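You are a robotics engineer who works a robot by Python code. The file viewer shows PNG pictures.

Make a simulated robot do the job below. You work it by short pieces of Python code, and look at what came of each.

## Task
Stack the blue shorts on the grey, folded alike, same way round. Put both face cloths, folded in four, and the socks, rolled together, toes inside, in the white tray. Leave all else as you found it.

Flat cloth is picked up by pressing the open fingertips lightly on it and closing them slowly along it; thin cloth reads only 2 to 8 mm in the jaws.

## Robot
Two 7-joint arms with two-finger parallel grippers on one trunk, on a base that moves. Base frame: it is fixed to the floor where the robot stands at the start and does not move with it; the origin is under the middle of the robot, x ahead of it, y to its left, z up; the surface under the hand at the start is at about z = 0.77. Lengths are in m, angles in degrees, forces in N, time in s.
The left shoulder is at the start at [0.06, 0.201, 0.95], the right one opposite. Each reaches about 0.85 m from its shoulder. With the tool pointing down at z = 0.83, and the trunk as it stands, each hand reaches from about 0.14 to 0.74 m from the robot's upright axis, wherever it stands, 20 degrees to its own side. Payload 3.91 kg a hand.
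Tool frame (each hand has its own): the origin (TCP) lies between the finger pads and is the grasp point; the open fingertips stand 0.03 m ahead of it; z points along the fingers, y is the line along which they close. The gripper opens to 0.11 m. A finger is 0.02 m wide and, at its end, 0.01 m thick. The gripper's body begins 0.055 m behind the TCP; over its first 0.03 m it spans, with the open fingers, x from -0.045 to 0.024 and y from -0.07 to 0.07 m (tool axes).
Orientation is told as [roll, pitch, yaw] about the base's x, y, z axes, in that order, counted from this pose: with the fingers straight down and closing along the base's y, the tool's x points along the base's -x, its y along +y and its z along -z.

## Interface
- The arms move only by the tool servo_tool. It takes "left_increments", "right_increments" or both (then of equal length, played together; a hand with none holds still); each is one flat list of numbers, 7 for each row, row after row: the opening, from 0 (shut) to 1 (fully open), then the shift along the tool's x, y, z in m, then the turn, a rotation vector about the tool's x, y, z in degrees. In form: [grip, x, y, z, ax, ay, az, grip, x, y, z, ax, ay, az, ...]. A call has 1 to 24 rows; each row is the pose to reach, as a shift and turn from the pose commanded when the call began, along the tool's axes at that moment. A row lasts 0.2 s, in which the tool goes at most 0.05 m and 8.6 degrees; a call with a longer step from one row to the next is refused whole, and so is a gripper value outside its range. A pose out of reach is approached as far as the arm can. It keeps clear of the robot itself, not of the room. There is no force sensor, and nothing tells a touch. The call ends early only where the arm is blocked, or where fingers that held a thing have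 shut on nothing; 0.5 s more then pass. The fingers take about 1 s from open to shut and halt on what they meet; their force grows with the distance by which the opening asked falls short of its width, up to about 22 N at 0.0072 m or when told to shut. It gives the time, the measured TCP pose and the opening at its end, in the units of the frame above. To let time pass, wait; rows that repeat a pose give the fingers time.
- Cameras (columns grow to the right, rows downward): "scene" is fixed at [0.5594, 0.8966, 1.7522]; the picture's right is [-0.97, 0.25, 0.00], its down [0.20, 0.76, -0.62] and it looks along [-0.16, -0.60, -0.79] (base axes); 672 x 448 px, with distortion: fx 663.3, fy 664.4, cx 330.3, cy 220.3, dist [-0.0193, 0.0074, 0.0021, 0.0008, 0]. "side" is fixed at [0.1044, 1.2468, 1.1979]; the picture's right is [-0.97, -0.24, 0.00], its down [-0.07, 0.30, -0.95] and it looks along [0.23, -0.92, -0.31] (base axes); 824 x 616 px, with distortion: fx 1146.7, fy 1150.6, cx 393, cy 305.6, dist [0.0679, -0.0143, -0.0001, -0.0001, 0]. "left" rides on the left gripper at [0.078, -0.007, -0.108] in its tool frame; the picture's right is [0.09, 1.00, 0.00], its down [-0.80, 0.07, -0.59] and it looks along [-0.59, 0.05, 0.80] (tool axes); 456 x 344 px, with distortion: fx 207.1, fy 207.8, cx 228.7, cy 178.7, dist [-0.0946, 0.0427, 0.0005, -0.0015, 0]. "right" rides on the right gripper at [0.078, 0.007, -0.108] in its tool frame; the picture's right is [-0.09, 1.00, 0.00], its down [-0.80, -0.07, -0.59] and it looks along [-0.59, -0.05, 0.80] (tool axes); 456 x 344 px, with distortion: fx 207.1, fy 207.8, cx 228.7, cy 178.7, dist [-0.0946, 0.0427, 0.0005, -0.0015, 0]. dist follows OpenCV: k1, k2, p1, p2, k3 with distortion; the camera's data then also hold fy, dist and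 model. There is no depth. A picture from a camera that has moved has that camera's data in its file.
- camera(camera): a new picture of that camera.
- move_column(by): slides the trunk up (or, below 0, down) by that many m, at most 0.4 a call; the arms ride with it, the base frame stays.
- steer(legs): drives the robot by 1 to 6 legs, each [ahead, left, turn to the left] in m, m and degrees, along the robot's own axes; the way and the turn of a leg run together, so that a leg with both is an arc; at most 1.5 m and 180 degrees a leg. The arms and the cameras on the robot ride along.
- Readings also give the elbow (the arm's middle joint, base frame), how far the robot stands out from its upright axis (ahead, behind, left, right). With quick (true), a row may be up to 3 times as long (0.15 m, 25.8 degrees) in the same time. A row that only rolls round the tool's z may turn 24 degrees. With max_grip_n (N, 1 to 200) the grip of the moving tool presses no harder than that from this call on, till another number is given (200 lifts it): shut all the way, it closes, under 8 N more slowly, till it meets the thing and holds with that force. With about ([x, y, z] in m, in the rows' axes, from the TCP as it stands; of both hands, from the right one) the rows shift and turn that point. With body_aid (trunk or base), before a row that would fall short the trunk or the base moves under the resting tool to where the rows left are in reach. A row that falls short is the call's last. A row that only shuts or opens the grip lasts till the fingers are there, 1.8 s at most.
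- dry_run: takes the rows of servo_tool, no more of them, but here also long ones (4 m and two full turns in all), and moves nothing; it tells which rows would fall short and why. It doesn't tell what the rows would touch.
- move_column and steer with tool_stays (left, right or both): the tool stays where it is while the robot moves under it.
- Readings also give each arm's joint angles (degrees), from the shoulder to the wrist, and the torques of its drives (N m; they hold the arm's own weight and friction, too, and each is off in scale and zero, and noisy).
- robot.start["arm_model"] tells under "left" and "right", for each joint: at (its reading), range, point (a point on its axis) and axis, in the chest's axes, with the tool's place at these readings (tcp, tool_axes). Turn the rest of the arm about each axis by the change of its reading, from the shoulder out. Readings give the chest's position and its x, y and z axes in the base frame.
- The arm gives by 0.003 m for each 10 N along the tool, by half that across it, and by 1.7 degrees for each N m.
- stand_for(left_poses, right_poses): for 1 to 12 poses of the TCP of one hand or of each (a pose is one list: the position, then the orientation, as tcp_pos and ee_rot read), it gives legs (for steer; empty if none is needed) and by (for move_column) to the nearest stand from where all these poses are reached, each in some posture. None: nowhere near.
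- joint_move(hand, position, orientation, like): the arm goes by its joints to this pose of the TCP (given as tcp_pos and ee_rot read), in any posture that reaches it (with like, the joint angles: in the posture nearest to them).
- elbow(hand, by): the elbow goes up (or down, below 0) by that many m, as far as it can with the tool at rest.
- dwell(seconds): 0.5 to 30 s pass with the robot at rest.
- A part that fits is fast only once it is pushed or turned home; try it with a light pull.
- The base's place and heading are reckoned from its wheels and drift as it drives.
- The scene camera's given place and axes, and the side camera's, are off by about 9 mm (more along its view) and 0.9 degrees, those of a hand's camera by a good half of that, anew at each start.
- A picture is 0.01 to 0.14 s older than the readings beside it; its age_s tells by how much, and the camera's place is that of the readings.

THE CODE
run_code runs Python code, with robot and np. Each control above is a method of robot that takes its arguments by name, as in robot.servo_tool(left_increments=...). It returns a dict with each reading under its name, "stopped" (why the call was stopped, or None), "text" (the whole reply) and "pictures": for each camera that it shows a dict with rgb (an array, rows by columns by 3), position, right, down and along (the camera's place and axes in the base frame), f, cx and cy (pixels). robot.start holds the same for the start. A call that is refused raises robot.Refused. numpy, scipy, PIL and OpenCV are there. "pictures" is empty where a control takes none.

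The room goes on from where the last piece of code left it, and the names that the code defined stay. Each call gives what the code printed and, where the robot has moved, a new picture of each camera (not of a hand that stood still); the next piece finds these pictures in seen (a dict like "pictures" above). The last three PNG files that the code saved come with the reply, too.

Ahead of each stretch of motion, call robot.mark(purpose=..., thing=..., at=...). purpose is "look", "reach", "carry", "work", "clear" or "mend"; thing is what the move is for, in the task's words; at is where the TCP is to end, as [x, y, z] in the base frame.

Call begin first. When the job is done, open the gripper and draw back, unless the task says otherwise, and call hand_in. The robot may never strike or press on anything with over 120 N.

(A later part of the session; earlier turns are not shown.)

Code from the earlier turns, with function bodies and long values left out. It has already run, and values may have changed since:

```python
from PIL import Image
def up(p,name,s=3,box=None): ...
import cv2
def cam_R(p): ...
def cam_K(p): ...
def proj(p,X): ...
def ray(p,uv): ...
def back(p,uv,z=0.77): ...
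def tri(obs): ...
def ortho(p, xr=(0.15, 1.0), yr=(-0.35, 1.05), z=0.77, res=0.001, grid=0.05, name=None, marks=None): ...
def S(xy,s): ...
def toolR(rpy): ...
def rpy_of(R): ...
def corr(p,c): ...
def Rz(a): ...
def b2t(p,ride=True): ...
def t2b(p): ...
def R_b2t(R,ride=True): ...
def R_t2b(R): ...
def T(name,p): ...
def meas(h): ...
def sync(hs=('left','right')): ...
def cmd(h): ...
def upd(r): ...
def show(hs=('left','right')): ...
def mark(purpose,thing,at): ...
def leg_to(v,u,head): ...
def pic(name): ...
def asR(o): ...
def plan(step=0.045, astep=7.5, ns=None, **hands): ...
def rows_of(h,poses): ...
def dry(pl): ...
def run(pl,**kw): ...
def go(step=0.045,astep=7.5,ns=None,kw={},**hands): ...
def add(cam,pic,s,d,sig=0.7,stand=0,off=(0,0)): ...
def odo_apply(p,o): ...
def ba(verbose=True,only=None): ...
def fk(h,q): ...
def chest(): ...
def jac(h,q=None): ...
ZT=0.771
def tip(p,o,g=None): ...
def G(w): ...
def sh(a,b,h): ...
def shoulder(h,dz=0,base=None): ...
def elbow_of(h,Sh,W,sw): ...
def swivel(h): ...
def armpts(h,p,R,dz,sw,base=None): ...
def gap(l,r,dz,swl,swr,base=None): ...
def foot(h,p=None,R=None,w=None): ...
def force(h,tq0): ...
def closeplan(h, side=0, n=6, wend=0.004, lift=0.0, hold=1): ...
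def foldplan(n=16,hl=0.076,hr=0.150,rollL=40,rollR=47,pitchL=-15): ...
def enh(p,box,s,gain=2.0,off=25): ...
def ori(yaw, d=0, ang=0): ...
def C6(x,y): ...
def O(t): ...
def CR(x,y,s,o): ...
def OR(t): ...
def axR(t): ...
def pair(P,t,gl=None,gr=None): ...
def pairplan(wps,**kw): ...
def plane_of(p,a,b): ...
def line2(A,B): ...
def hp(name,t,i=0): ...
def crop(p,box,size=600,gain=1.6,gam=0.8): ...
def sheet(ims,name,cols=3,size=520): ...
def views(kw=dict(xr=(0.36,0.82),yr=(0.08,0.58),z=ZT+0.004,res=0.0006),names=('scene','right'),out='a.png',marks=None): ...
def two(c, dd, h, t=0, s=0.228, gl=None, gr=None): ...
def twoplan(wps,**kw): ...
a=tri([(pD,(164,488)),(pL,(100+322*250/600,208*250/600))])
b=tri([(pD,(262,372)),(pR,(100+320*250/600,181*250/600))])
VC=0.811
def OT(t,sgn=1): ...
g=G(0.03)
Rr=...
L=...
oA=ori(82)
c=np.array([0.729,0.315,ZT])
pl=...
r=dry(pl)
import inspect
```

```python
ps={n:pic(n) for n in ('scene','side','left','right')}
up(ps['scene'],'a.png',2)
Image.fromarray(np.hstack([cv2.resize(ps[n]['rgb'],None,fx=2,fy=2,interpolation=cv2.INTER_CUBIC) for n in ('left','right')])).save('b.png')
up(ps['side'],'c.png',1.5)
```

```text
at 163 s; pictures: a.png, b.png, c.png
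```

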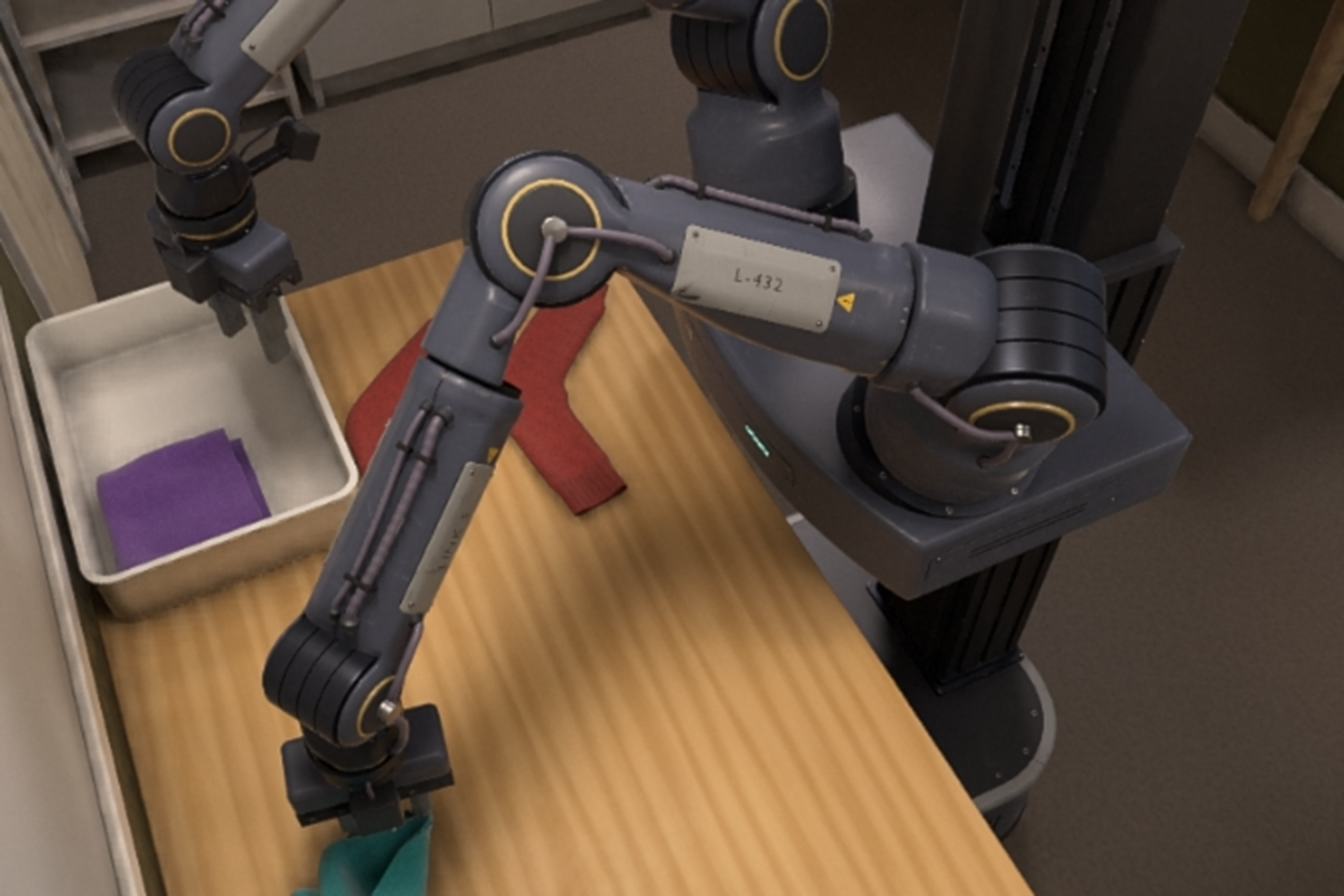

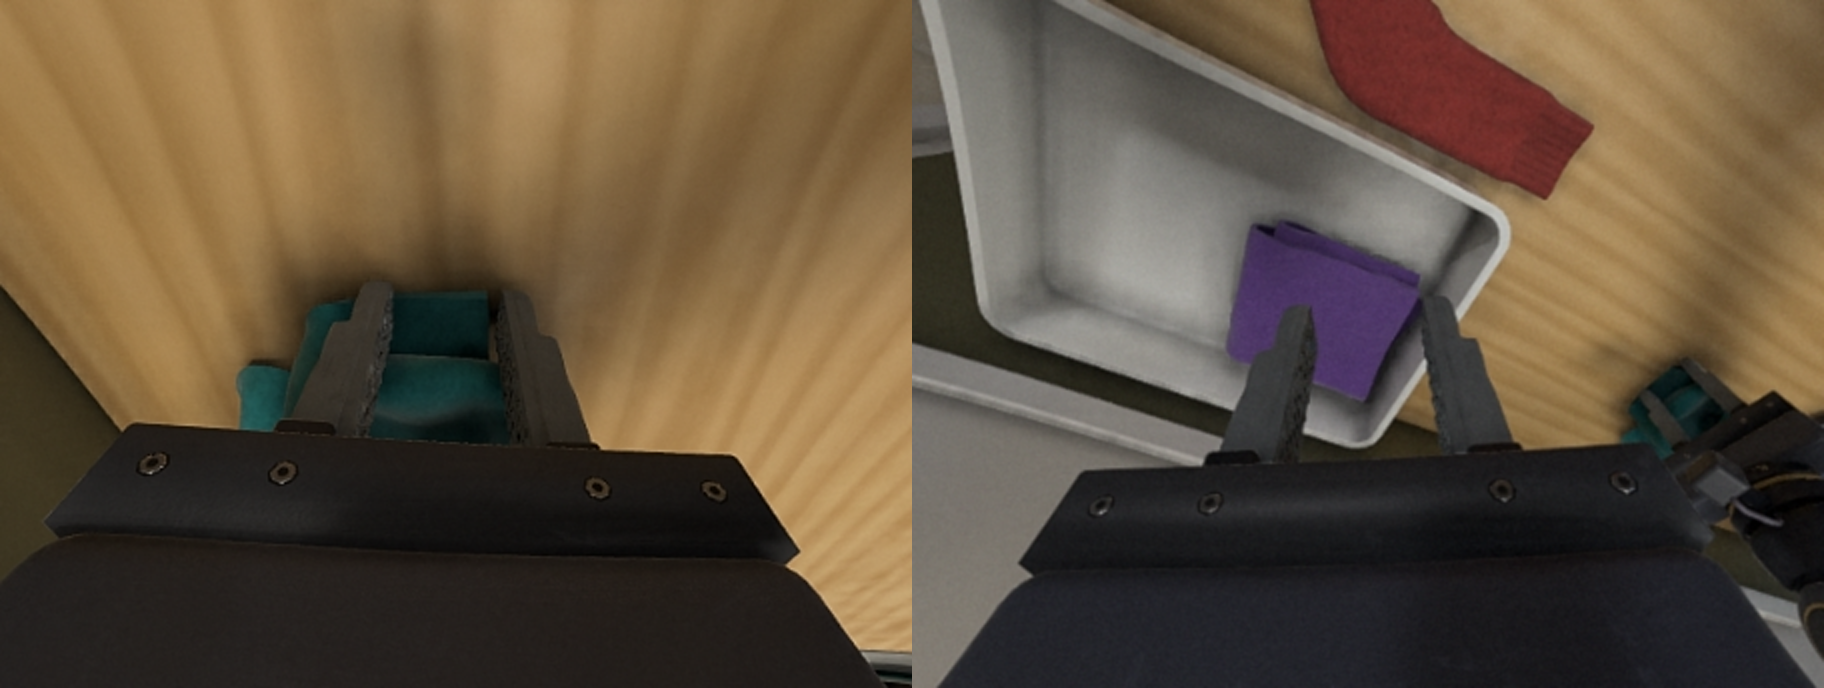

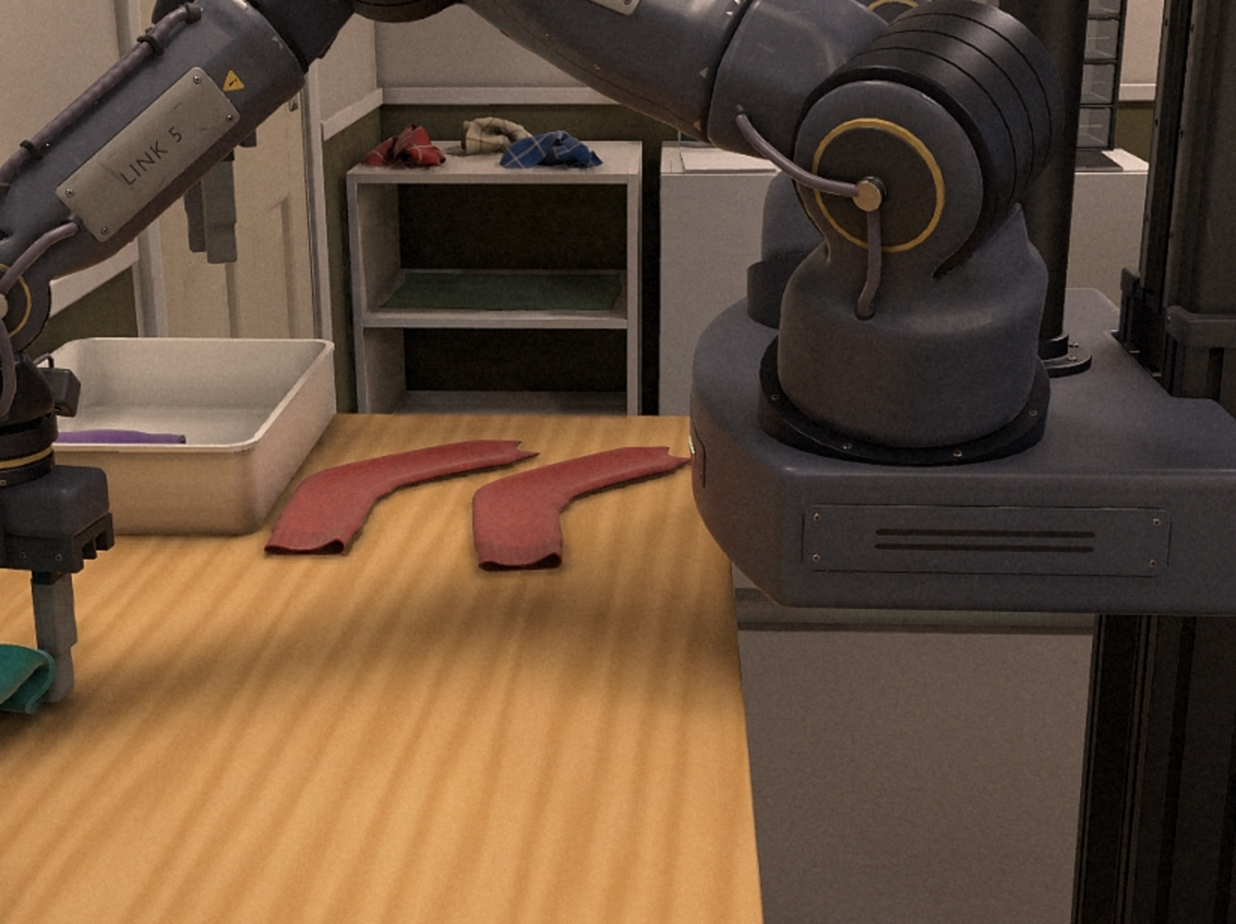

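```python
mark('reach','teal face cloth corner',(0.733,0.315,0.802))
run({'left':closeplan('left',-0.6,n=5,wend=0.008,hold=2)},max_grip_n=10)
show()
```

```text
left p [0.7377 0.3142 0.8034] rpy [-0.1 -0.2 82.1] w 0.0056 err mm [-0.2  0.4  1.2] q [-28.7, 81.5, -62.3, 75.0, 54.6, 53.8, 51.1] tq [-5.5, -15.29, -4.06, -2.91, 0.0, 0.01, 0.3] elb [0.519 0.183 1.193]
right p [ 0.7    -0.0394  0.9896] rpy [-0.1  0.  30. ] w 0.0402 err mm [ 0.   0.6 -0.4] q [-21.1, 41.9, -17.8, 83.1, -9.7, 59.2, -17.7] tq [-5.05, -13.51, 1.47, -5.52, 0.0, 0.14, -0.02] elb [ 0.435 -0.095  1.355]
t 169.9 stopped None base [0.162 0.122] -0.1 chest z 1.0908 out [0.63, 0.29, 0.3, 0.29]
at 170 s; pictures: scene, left, side
```

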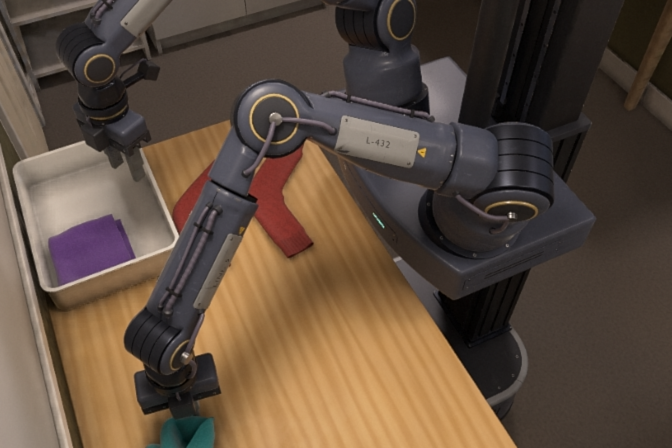

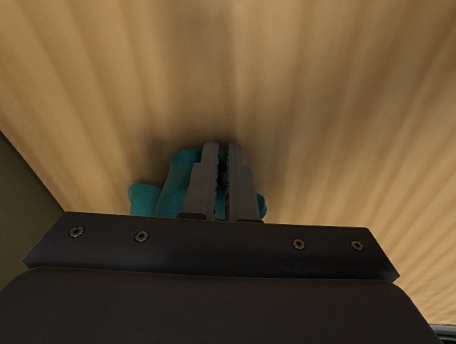

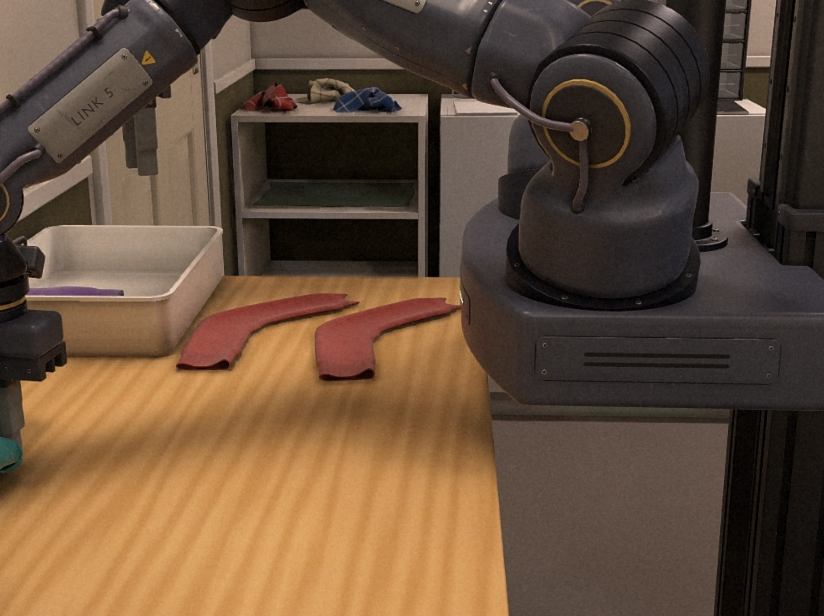

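```python
pl=plan(step=0.03,astep=8,left=[tip((0.732,0.308,ZT+0.035),ori(78)),tip((0.70,0.29,ZT+0.12),ori(54)),tip((0.62,0.275,ZT+0.25),ori(7)),tip((0.52,0.28,ZT+0.35),ori(-45))])
r=dry(pl); print(len(pl['left']),r['text'][:600])
if 'every row' in r['text']:
    mark('carry','teal face cloth',(0.52,0.28,ZT+0.38))
    run(pl); show()
```

```text
DRY n=19: every row is in reach
19 every row is in reach
left p [0.5196 0.281  1.1512] rpy [ -0.2  -0.3 -45.2] w 0.0046 err mm [-0.4  1.   0.2] q [-92.3, 13.4, -79.7, 104.8, -6.2, 77.1, -30.9] tq [-1.39, 0.36, 1.1, -7.59, 0.22, 0.15, 0.24] elb [0.222 0.357 1.426]
right p [ 0.7    -0.0388  0.9896] rpy [-0.1  0.1 30. ] w 0.0402 err mm [ 0.   1.2 -0.4] q [-21.0, 42.0, -17.7, 82.8, -9.6, 59.5, -17.8] tq [-4.68, -12.8, 1.08, -5.98, -0.04, 0.08, -0.04] elb [ 0.435 -0.095  1.354]
t 174.3 stopped None base [0.162 0.122] -0.1 chest z 1.0898 out [0.58, 0.29, 0.3, 0.29]
at 174 s; pictures: scene, left, side
```

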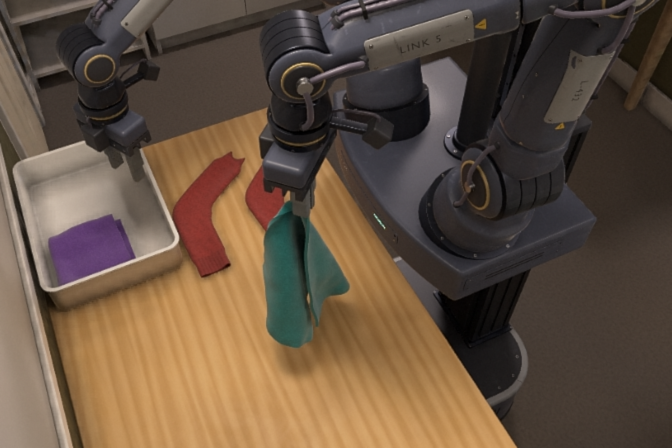

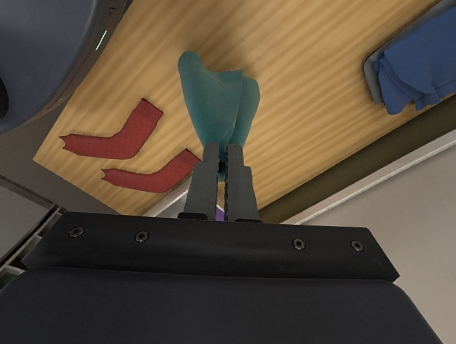

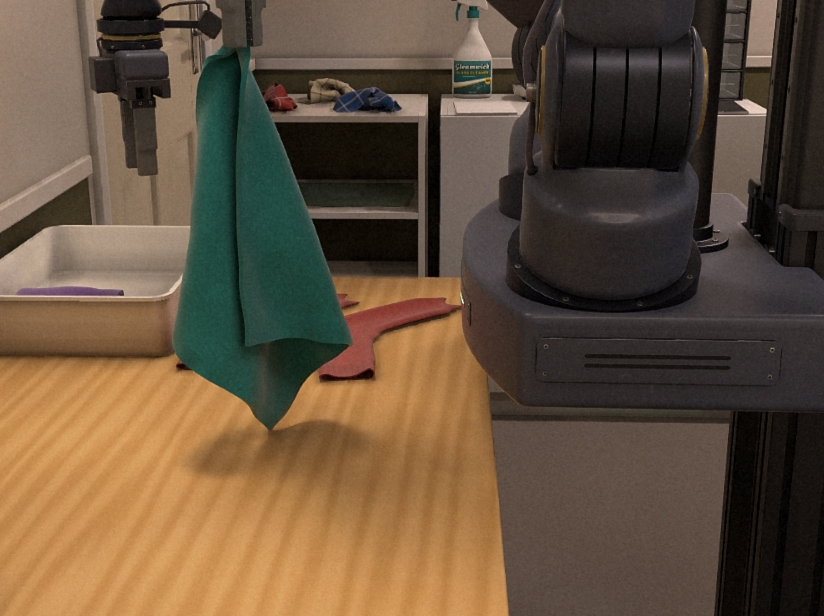

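```python
ps={n:pic(n) for n in ('scene','side','left','right')}
a=enh(ps['scene'],(240,180,380,370),5,1.8,0); b=enh(ps['side'],(150,20,380,450),2.2,1.8,0)
a.save('a.png'); b.save('b.png')
enh(ps['right'],(228,0,456,260),4,1.6,0).save('c.png')
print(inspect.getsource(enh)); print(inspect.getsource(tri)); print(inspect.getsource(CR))
```

```text
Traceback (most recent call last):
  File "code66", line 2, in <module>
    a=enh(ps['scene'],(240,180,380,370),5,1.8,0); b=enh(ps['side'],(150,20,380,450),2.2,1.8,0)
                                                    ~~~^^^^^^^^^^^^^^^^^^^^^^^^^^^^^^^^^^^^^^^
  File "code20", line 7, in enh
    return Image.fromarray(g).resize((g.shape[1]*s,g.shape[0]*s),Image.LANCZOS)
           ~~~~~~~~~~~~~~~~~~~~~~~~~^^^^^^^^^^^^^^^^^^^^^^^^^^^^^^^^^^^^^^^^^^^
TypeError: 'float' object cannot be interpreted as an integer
at 177 s; pictures: none, as the robot has not moved
```

```python
a=enh(ps['scene'],(240,180,380,370),5,1.8,0); b=enh(ps['side'],(150,20,380,450),2,1.8,0)
a.save('a.png'); b.save('b.png')
enh(ps['right'],(228,0,456,260),4,1.6,0).save('c.png')
```

```text
at 177 s; pictures: a.png, b.png, c.png
```

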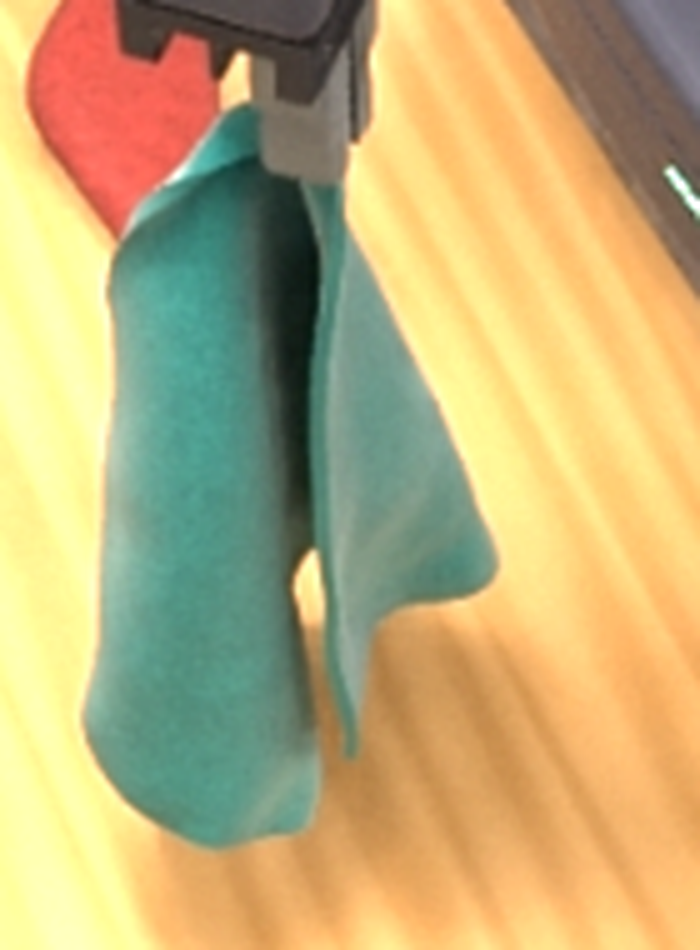

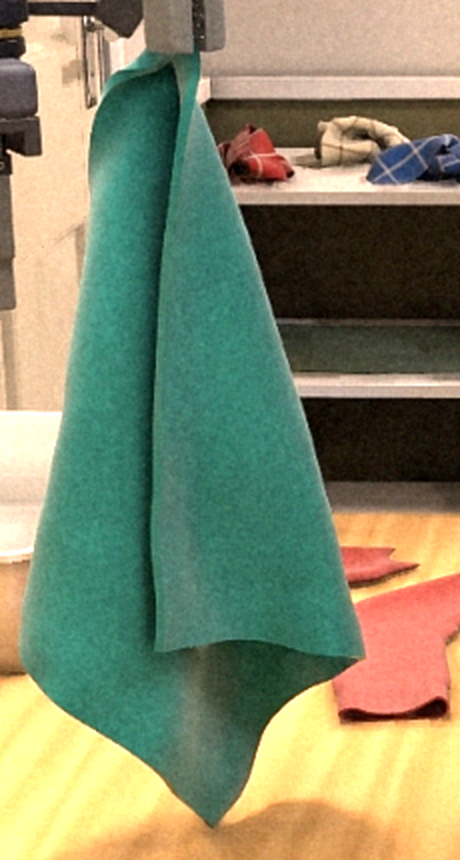

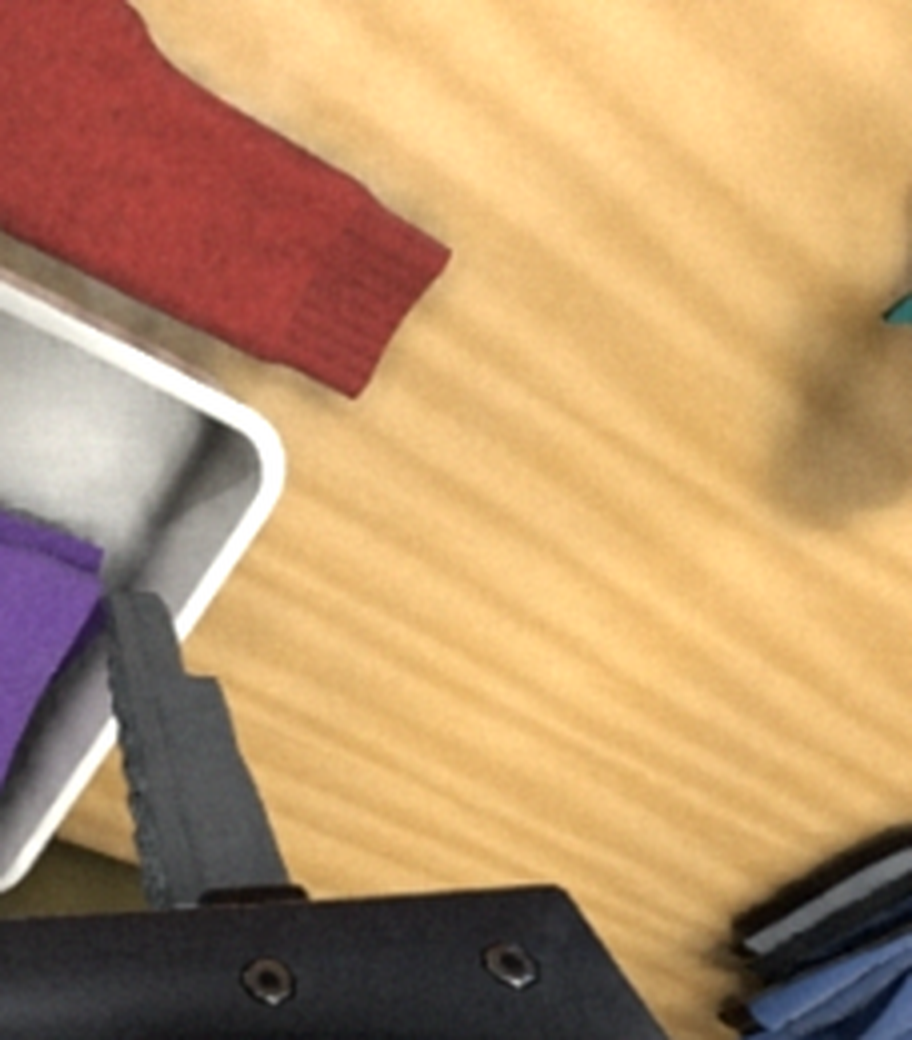

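```python
C2=tri([(ps['scene'],CR(350,757,5,(240,180))),(ps['side'],CR(157,651,2,(150,20)))]); print('C2',C2)
Cb=tri([(ps['right'],CR(885,318,4,(228,0))),(ps['side'],CR(212,826,2,(150,20)))]); print('bottom',Cb)
pl=plan(step=0.04,astep=7.5,right=[tip((0.56,0.08,0.98),ori(85,90,15),G(0.038))])
r=dry(pl); print(len(pl['right']),r['text'][:600])
if 'every row' in r['text']:
    mark('reach','teal face cloth, second corner',(0.56,0.08,1.01))
    run(pl); show()
    ps={n:pic(n) for n in ('scene','side','left','right')}
    enh(ps['right'],(100,0,380,260),4,1.6,0).save('a.png')
```

```text
C2 (array([0.53795367, 0.31874811, 0.88249322]), [0.0008242996254804294, 0.0008242996254803259])
bottom (array([0.53354667, 0.24177533, 0.77014175]), [0.0003838249571760421, 0.0003838249571761857])
DRY n=8: every row is in reach
8 every row is in reach
left p [0.5198 0.2809 1.1518] rpy [ -0.2  -0.2 -45. ] w 0.0046 err mm [-0.2  0.9  0.8] q [-92.1, 13.6, -79.6, 104.6, -6.1, 77.2, -30.9] tq [-2.35, 0.41, 1.08, -7.07, 0.06, 0.12, 0.23] elb [0.222 0.357 1.426]
right p [0.5599 0.0731 1.0092] rpy [  1.1 -15.1  85. ] w 0.0372 err mm [-0.1  0.8  0.2] q [-19.6, 26.2, 3.8, 111.0, -8.9, 45.0, -56.0] tq [-2.88, -9.07, 2.59, -5.21, 0.3, 0.09, 0.0] elb [ 0.364 -0.142  1.392]
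t 182.3 stopped None base [0.162 0.122] -0.1 chest z 1.0898 out [0.45, 0.29, 0.3, 0.33]
at 182 s; pictures: scene, right, side, a.png
```

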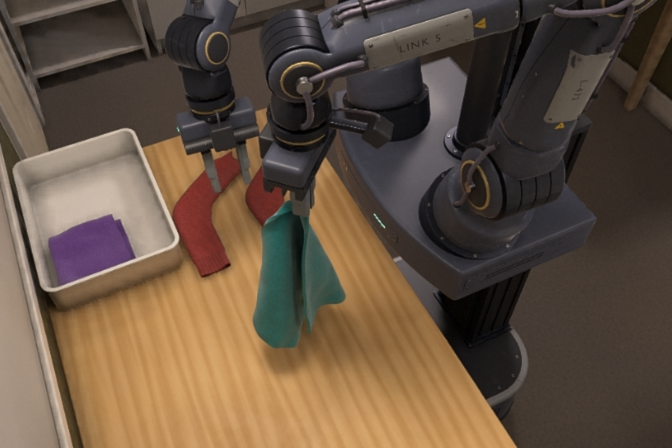

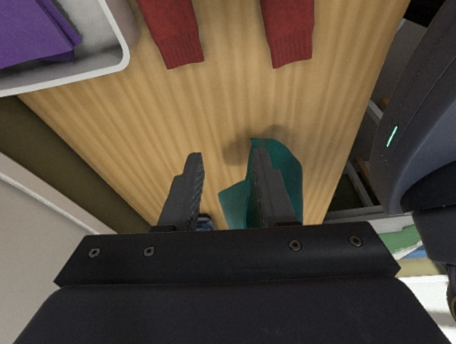

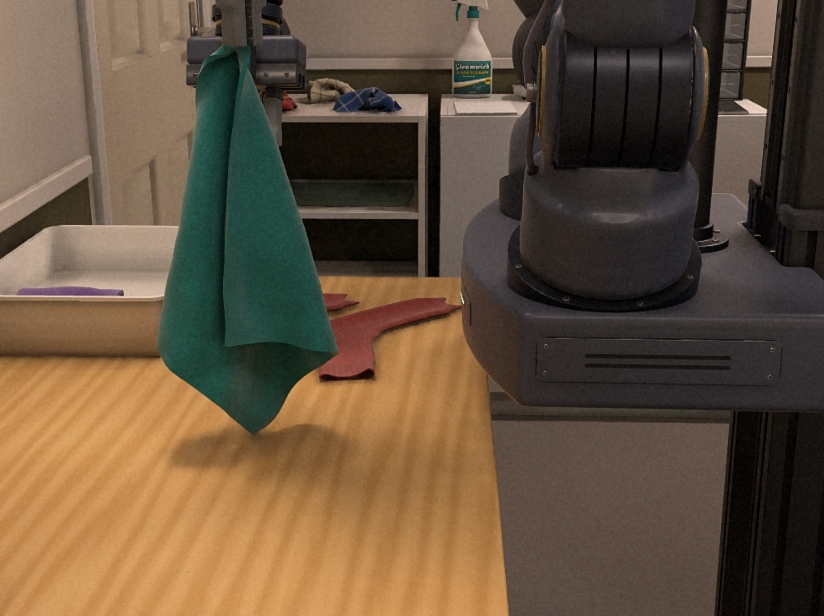

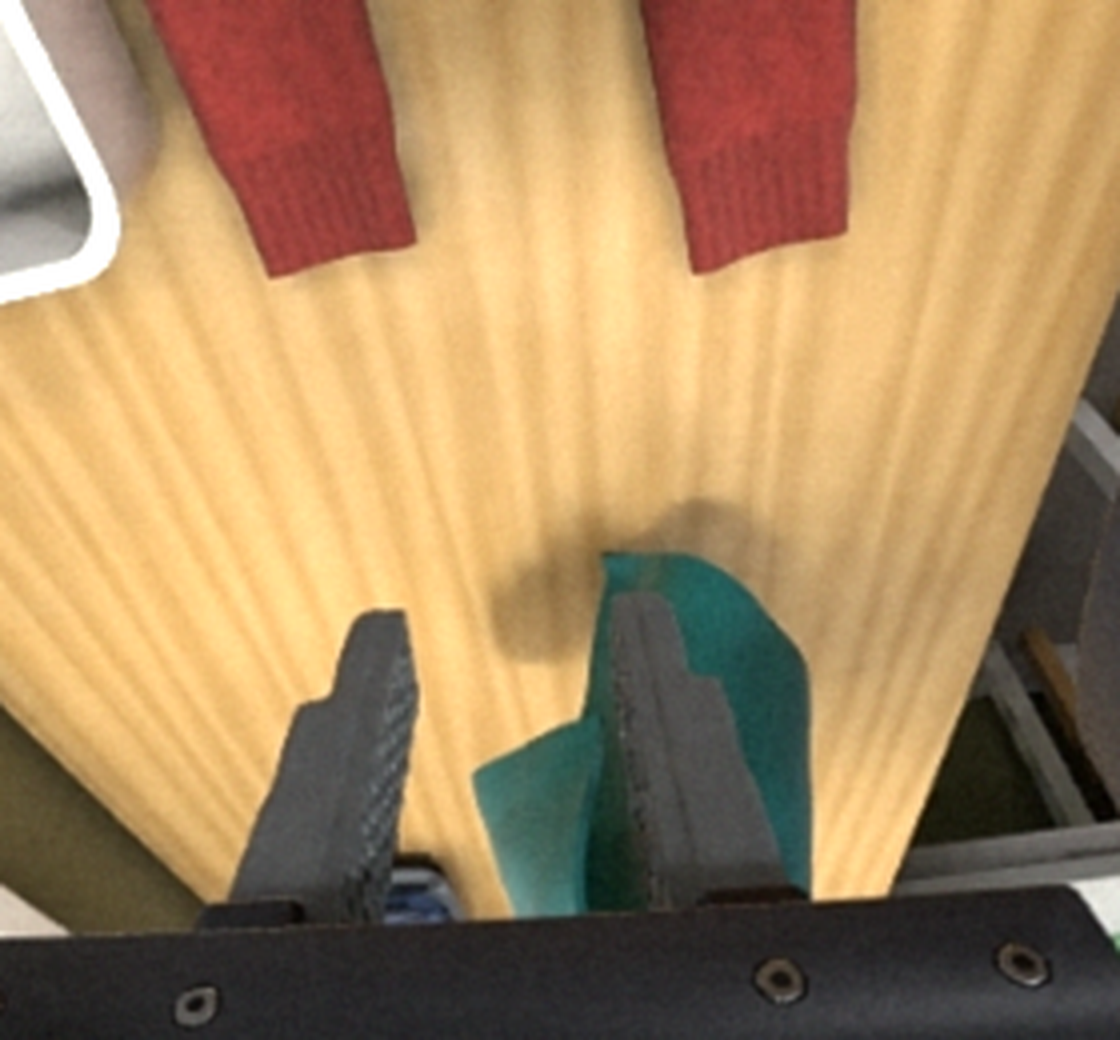

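```python
ps={n:pic(n) for n in ('scene','side','left','right')}
a=enh(ps['right'],(205,125,315,235),8,2.6,0); b=enh(ps['left'],(160,40,290,150),8,2.2,0)
sheet_=Image.new('RGB',(a.width+b.width,a.height)); sheet_.paste(a,(0,0)); sheet_.paste(b,(a.width,0)); sheet_.save('a.png')
a=enh(ps['scene'],(240,180,380,370),5,1.8,0); b=enh(ps['side'],(150,20,380,450),2,1.8,0)
sheet_=Image.new('RGB',(a.width+b.width,a.height)); sheet_.paste(a,(0,0)); sheet_.paste(b,(a.width,0)); sheet_.save('b.png')
```

```text
at 184 s; pictures: a.png, b.png
```

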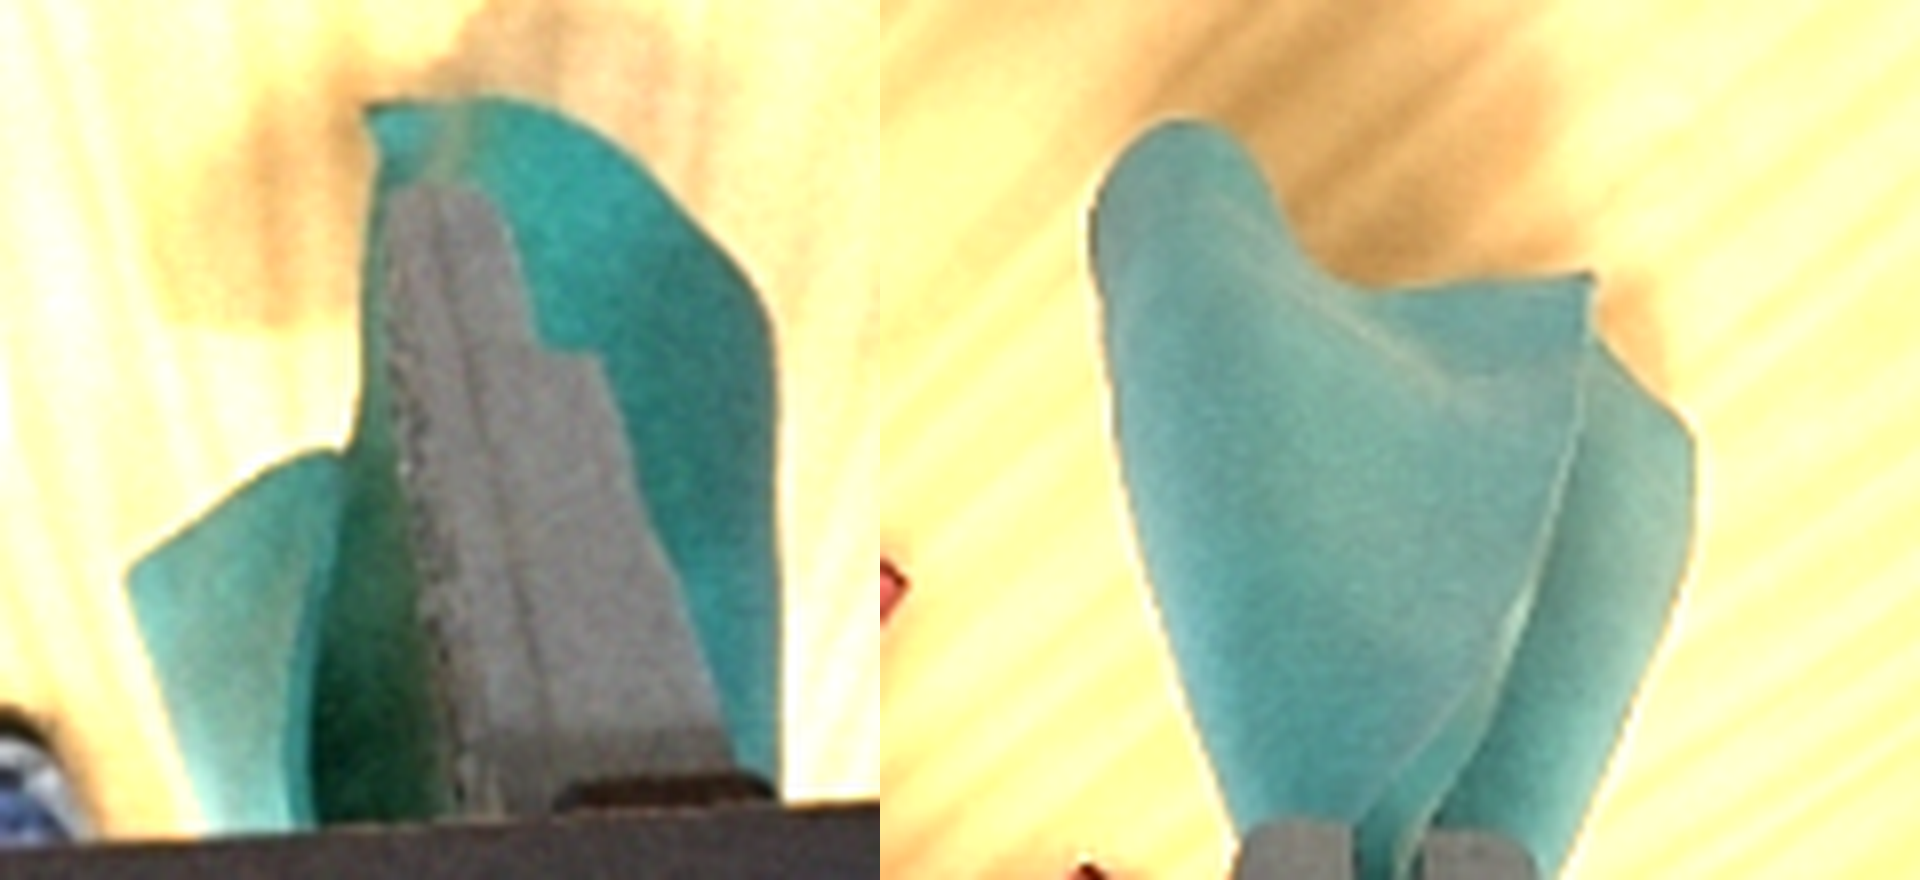

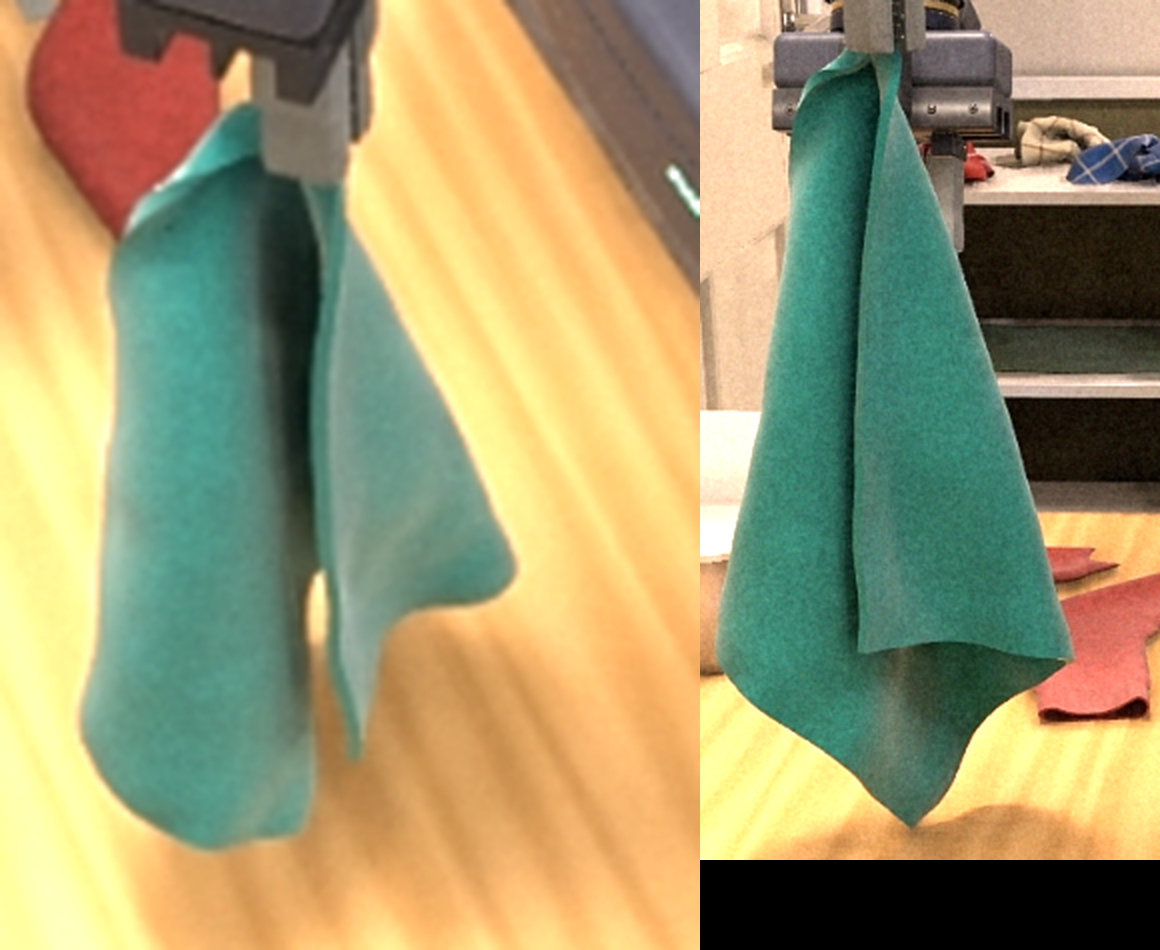

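```python
import time
def tealmask(p):
    g=p['rgb'].astype(int); return (g[...,1]-g[...,0]>18)&(g[...,2]-g[...,0]>10)&(g[...,1]>g[...,2]-4)
for i in range(8):
    p=pic('side'); m=tealmask(p); m[:250]=0; m[:,400:]=0
    m=cv2.morphologyEx(m.astype(np.uint8),cv2.MORPH_OPEN,np.ones((3,3)))
    ys,xs=np.nonzero(m); print(xs.min(),xs.max(),ys.max(),xs[ys==ys.max()].mean()); time.sleep(0.12)
P=meas('left')[0]-[0,0,0.03]
def onsphere(p,uv,c,r):
    d=ray(p,uv)[0]; o=p['position']-c; b=o@d; q=b*b-(o@o-r*r); return [p['position']+d*(-b+s*np.sqrt(max(q,0))) for s in(-1,1)]
for r_ in (0.235,0.245,0.255):
    print(r_,onsphere(ps['right'],CR(340,455,8,(205,125)),P,r_))
print('lobe',tri([(ps['right'],CR(130,575,8,(205,125))),(ps['side'],CR(20,660,2,(150,20)))]))
print('bottom',tri([(ps['right'],CR(365,105,8,(205,125))),(ps['side'],CR(212,826,2,(150,20)))]))
print('C2',tri([(ps['scene'],CR(355,757,5,(240,180))),(ps['side'],CR(160,651,2,(150,20))),(ps['left'],CR(1590-880,272,8,(160,40)))]))
for h in ('left','right'): print([j['range'] for j in robot.start['arm_model'][h]['joints']] if 'joints' in robot.start['arm_model'][h] else robot.start['arm_model'][h])
```

```text
164 332 421 257.0
163 332 417 257.5
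163 332 417 259.5
163 332 416 260.0
163 332 418 260.5
164 332 414 258.0
163 332 416 261.0
163 332 416 261.0
0.235 [array([0.54773872, 0.0807467 , 1.00190476]), array([0.55115447, 0.21319311, 0.89897082])]
0.245 [array([0.54723156, 0.06108165, 1.01718793]), array([0.55166162, 0.23285815, 0.88368766])]
0.255 [array([0.54680486, 0.04453599, 1.03004679]), array([0.55208833, 0.24940382, 0.87082879])]
lobe (array([0.60516339, 0.28976314, 0.86686136]), [0.0010229698268377965, 0.0010229698268376186])
bottom (array([0.53461695, 0.24003878, 0.76946692]), [0.0011162556765143474, 0.0011162556765142145])
C2 (array([0.53452419, 0.31885896, 0.88156872]), [0.001149894377647317, 0.0029812742523510766, 0.004016943371583541])
{'at': [22.38, 5.79, -1.25, 85.37, -18.43, 81.0, -21.91], 'range': [[-129.0, 129.0], [-84.0, 118.0], [-147.0, 147.0], [2.0, 152.0], [-164.0, 164.0], [-115.0, 115.0], [-172.0, 172.0]], 'point': [[0.0587, 0.1454, -0.1507], [0.0585, 0.2004, 0.0005], [0.0678, 0.2386, 0.094], [0.0895, 0.3276, 0.3121], [0.181, 0.3645, 0.2967], [0.3754, 0.4429, 0.2639], [0.3755, 0.443, 0.1939]], 'axis': [[-0.0015, 0.3419, 0.9397], [-0.3802, 0.869, -0.3168], [-0.0918, -0.3763, -0.922], [-0.4002, 0.8617, -0.3119], [-0.9163, -0.3696, 0.1545], [-0.374, 0.9274, 0.0005], [-0.0017, -0.0012, 1.0]], 'slides': [False, False, False, False, False, False, False], 'tcp': [0.3757, 0.4432, 0.0589], 'tool_axes': [[-1.0, -0.0009, -0.0017], [-0.0009, 1.0, 0.0012], [0.0017, 0.0012, -1.0]]}
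{'at': [-32.47, 38.95, 2.77, 87.24, -19.77, 66.84, 44.7], 'range': [[-129.0, 129.0], [-84.0, 118.0], [-147.0, 147.0], [2.0, 152.0], [-164.0, 164.0], [-115.0, 115.0], [-172.0, 172.0]], 'point': [[0.0587, -0.147, -0.151], [0.0585, -0.2024, 0.0001], [0.1121, -0.1974, 0.086], [0.2373, -0.1856, 0.2865], [0.3026, -0.121, 0.2475], [0.4416, 0.0164, 0.1648], [0.4418, 0.0165, 0.0948]], 'axis': [[0.0015, 0.3439, -0.939], [-0.5374, 0.7922, 0.2892], [0.529, 0.0496, 0.8472], [-0.5686, 0.7618, 0.3105], [0.6548, 0.6475, -0.3899], [-0.7035, 0.7107, -0.001], [0.0034, 0.0019, -1.0]], 'slides': [False, False, False, False, False, False, False], 'tcp': [0.4423, 0.0168, -0.0402], 'tool_axes': [[-1.0, 0.0, -0.0034], [-0.0001, 1.0, 0.0019], [0.0034, 0.0019, -1.0]]}
at 184 s; pictures: none, as the robot has not moved
```

```python
pR0=ps['right']; uvC1_0=CR(340,455,8,(205,125))
pl=plan(step=0.04,astep=7.5,right=[tip((0.56,0.125,0.955),ori(87,87,45),G(0.04)),tip((0.56,0.18,0.912),ori(88,88,75),G(0.04))])
r=dry(pl); print(len(pl['right']),r['text'][:600])
if 'every row' in r['text']:
    mark('reach','teal face cloth, second corner',(0.56,0.23,0.90))
    run(pl); show()
    ps={n:pic(n) for n in ('scene','side','left','right')}
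    enh(ps['right'],(100,0,380,260),4,1.8,0).save('a.png')
```

```text
DRY n=10: every row is in reach
10 every row is in reach
left p [0.5198 0.2802 1.1519] rpy [ -0.2  -0.2 -45. ] w 0.0046 err mm [-0.2  0.2  0.9] q [-92.2, 13.5, -79.7, 104.8, -6.1, 77.0, -30.8] tq [-1.5, 0.53, 1.37, -7.13, 0.1, 0.12, 0.2] elb [0.222 0.357 1.427]
right p [0.5592 0.1516 0.92  ] rpy [ -1.3 -75.2  88.9] w 0.0402 err mm [0.3 0.6 0.2] q [41.8, 75.1, 49.6, 115.3, 19.5, 16.2, -125.1] tq [-4.31, -12.41, 7.04, 0.92, 0.18, 0.86, -0.1] elb [ 0.466 -0.32   1.098]
t 185.9 stopped None base [0.162 0.122] -0.1 chest z 1.0905 out [0.45, 0.29, 0.3, 0.51]
at 186 s; pictures: scene, right, side, a.png
```

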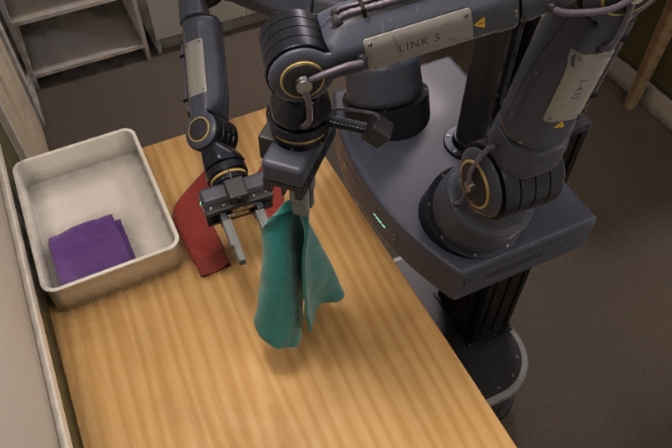

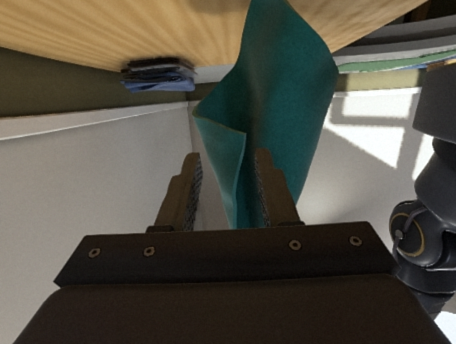

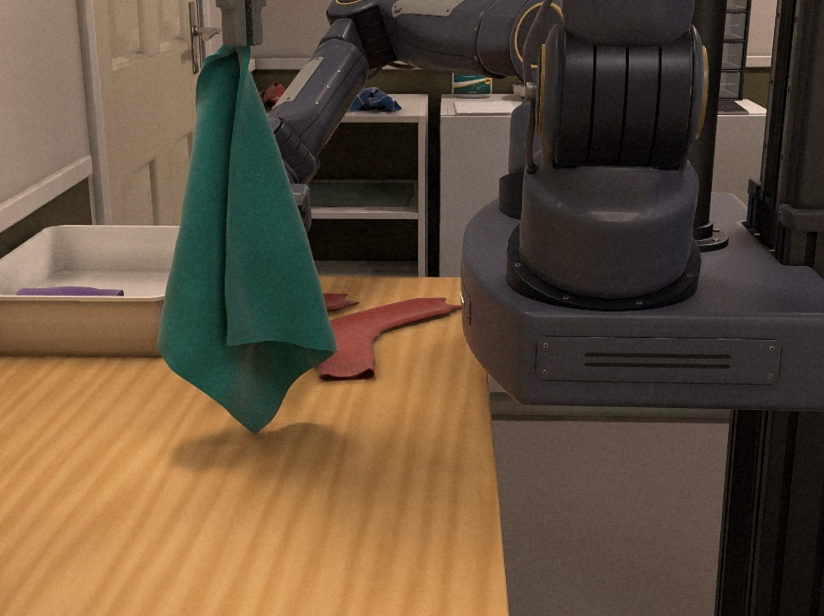

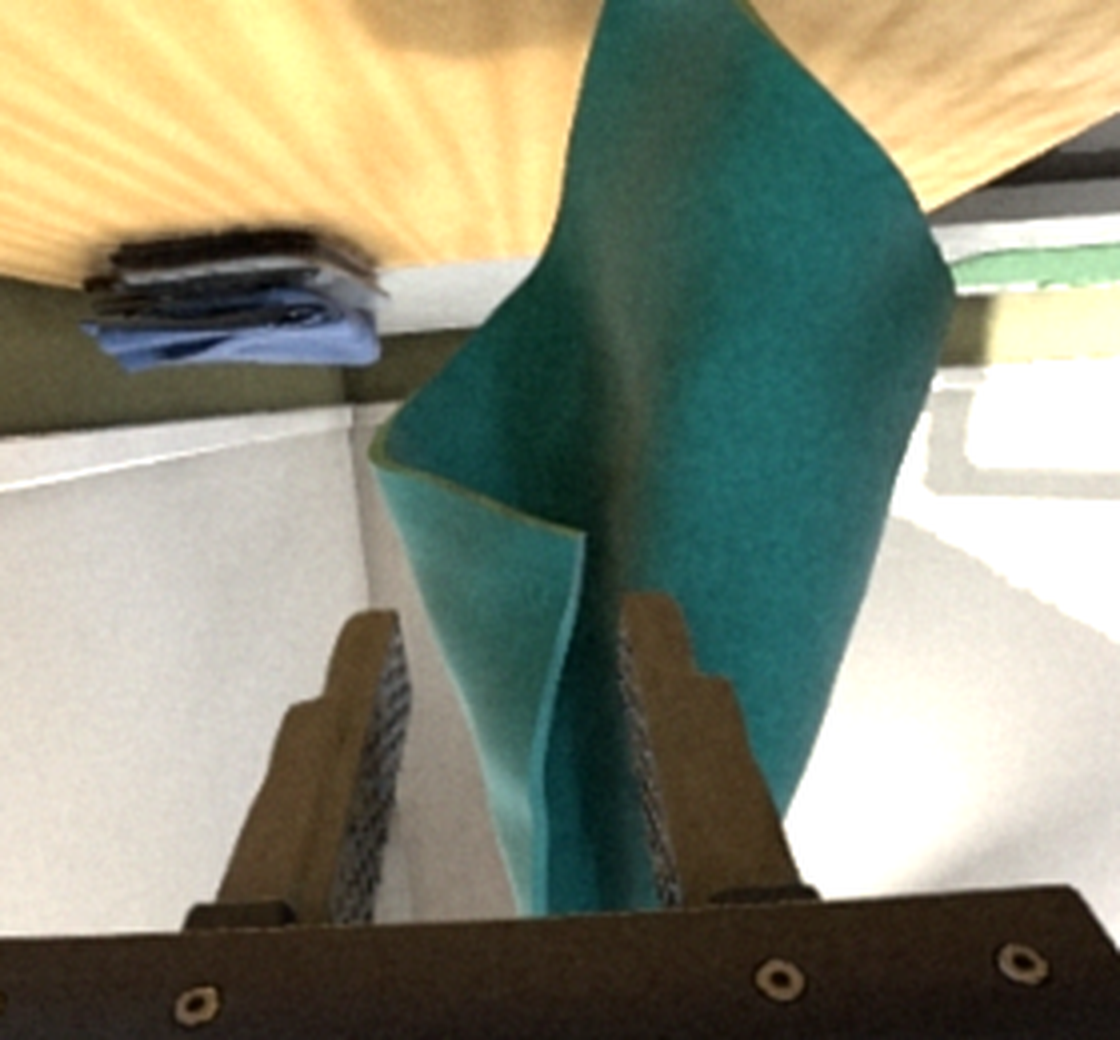

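```python
pR1=ps['right']; o=(100,0)
C1,e=tri([(pR0,uvC1_0),(pR1,CR(584,535,4,o))]); print('C1',C1,e)
print('lobe',tri([(pR0,CR(130,575,8,(205,125))),(pR1,CR(370,455,4,o))]))
# epipolar matching of the free edge
def curve(p,pts): return np.array(pts,float)
e0=[CR(x,y,8,(205,125)) for x,y in [(345,460),(335,530),(322,600),(312,680),(310,750),(315,820)]]
e1=[CR(x,y,4,o) for x,y in [(584,535),(580,590),(568,650),(553,720),(543,780),(545,840),(547,910)]]
e1=np.array(e1); tt=np.linspace(0,len(e1)-1,200); e1d=np.stack([np.interp(tt,np.arange(len(e1)),e1[:,k]) for k in(0,1)],1)
for uv in e1:
    print('edge ray at u=0.24/0.25/0.26',[np.round(pR1['position']+ray(pR1,uv)[0]*(u_-pR1['position'][1])/ray(pR1,uv)[0][1],3) for u_ in (0.24,0.26)])
for nm,xy in [('crest',(635,420)),('crest2',(625,560)),('crest0',(650,150))]:
    uv=CR(*xy,4,o); print(nm,[np.round(pR1['position']+ray(pR1,uv)[0]*(u_-pR1['position'][1])/ray(pR1,uv)[0][1],3) for u_ in (0.25,0.27)])
enh(pR1,(180,90,290,230),8,3.0,0).save('a.png')
```

```text
C1 [0.54882689 0.21486353 0.89760819] [0.0023715142411399443, 0.002371514241139918]
lobe (array([0.60447907, 0.27074919, 0.88001839]), [0.0019839613743478715, 0.001983961374347919])
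edge ray at u=0.24/0.25/0.26 [array([0.546, 0.24 , 0.902]), array([0.546, 0.26 , 0.905])]
edge ray at u=0.24/0.25/0.26 [array([0.548, 0.24 , 0.916]), array([0.548, 0.26 , 0.92 ])]
edge ray at u=0.24/0.25/0.26 [array([0.552, 0.24 , 0.932]), array([0.552, 0.26 , 0.938])]
edge ray at u=0.24/0.25/0.26 [array([0.557, 0.24 , 0.952]), array([0.558, 0.26 , 0.959])]
edge ray at u=0.24/0.25/0.26 [array([0.561, 0.24 , 0.97 ]), array([0.562, 0.26 , 0.979])]
edge ray at u=0.24/0.25/0.26 [array([0.561, 0.24 , 0.989]), array([0.563, 0.26 , 1.001])]
edge ray at u=0.24/0.25/0.26 [array([0.562, 0.24 , 1.013]), array([0.564, 0.26 , 1.027])]
crest [array([0.532, 0.25 , 0.875]), array([0.531, 0.27 , 0.875])]
crest2 [array([0.536, 0.25 , 0.91 ]), array([0.535, 0.27 , 0.914])]
crest0 [array([0.527, 0.25 , 0.814]), array([0.525, 0.27 , 0.809])]
at 186 s; pictures: a.png
```

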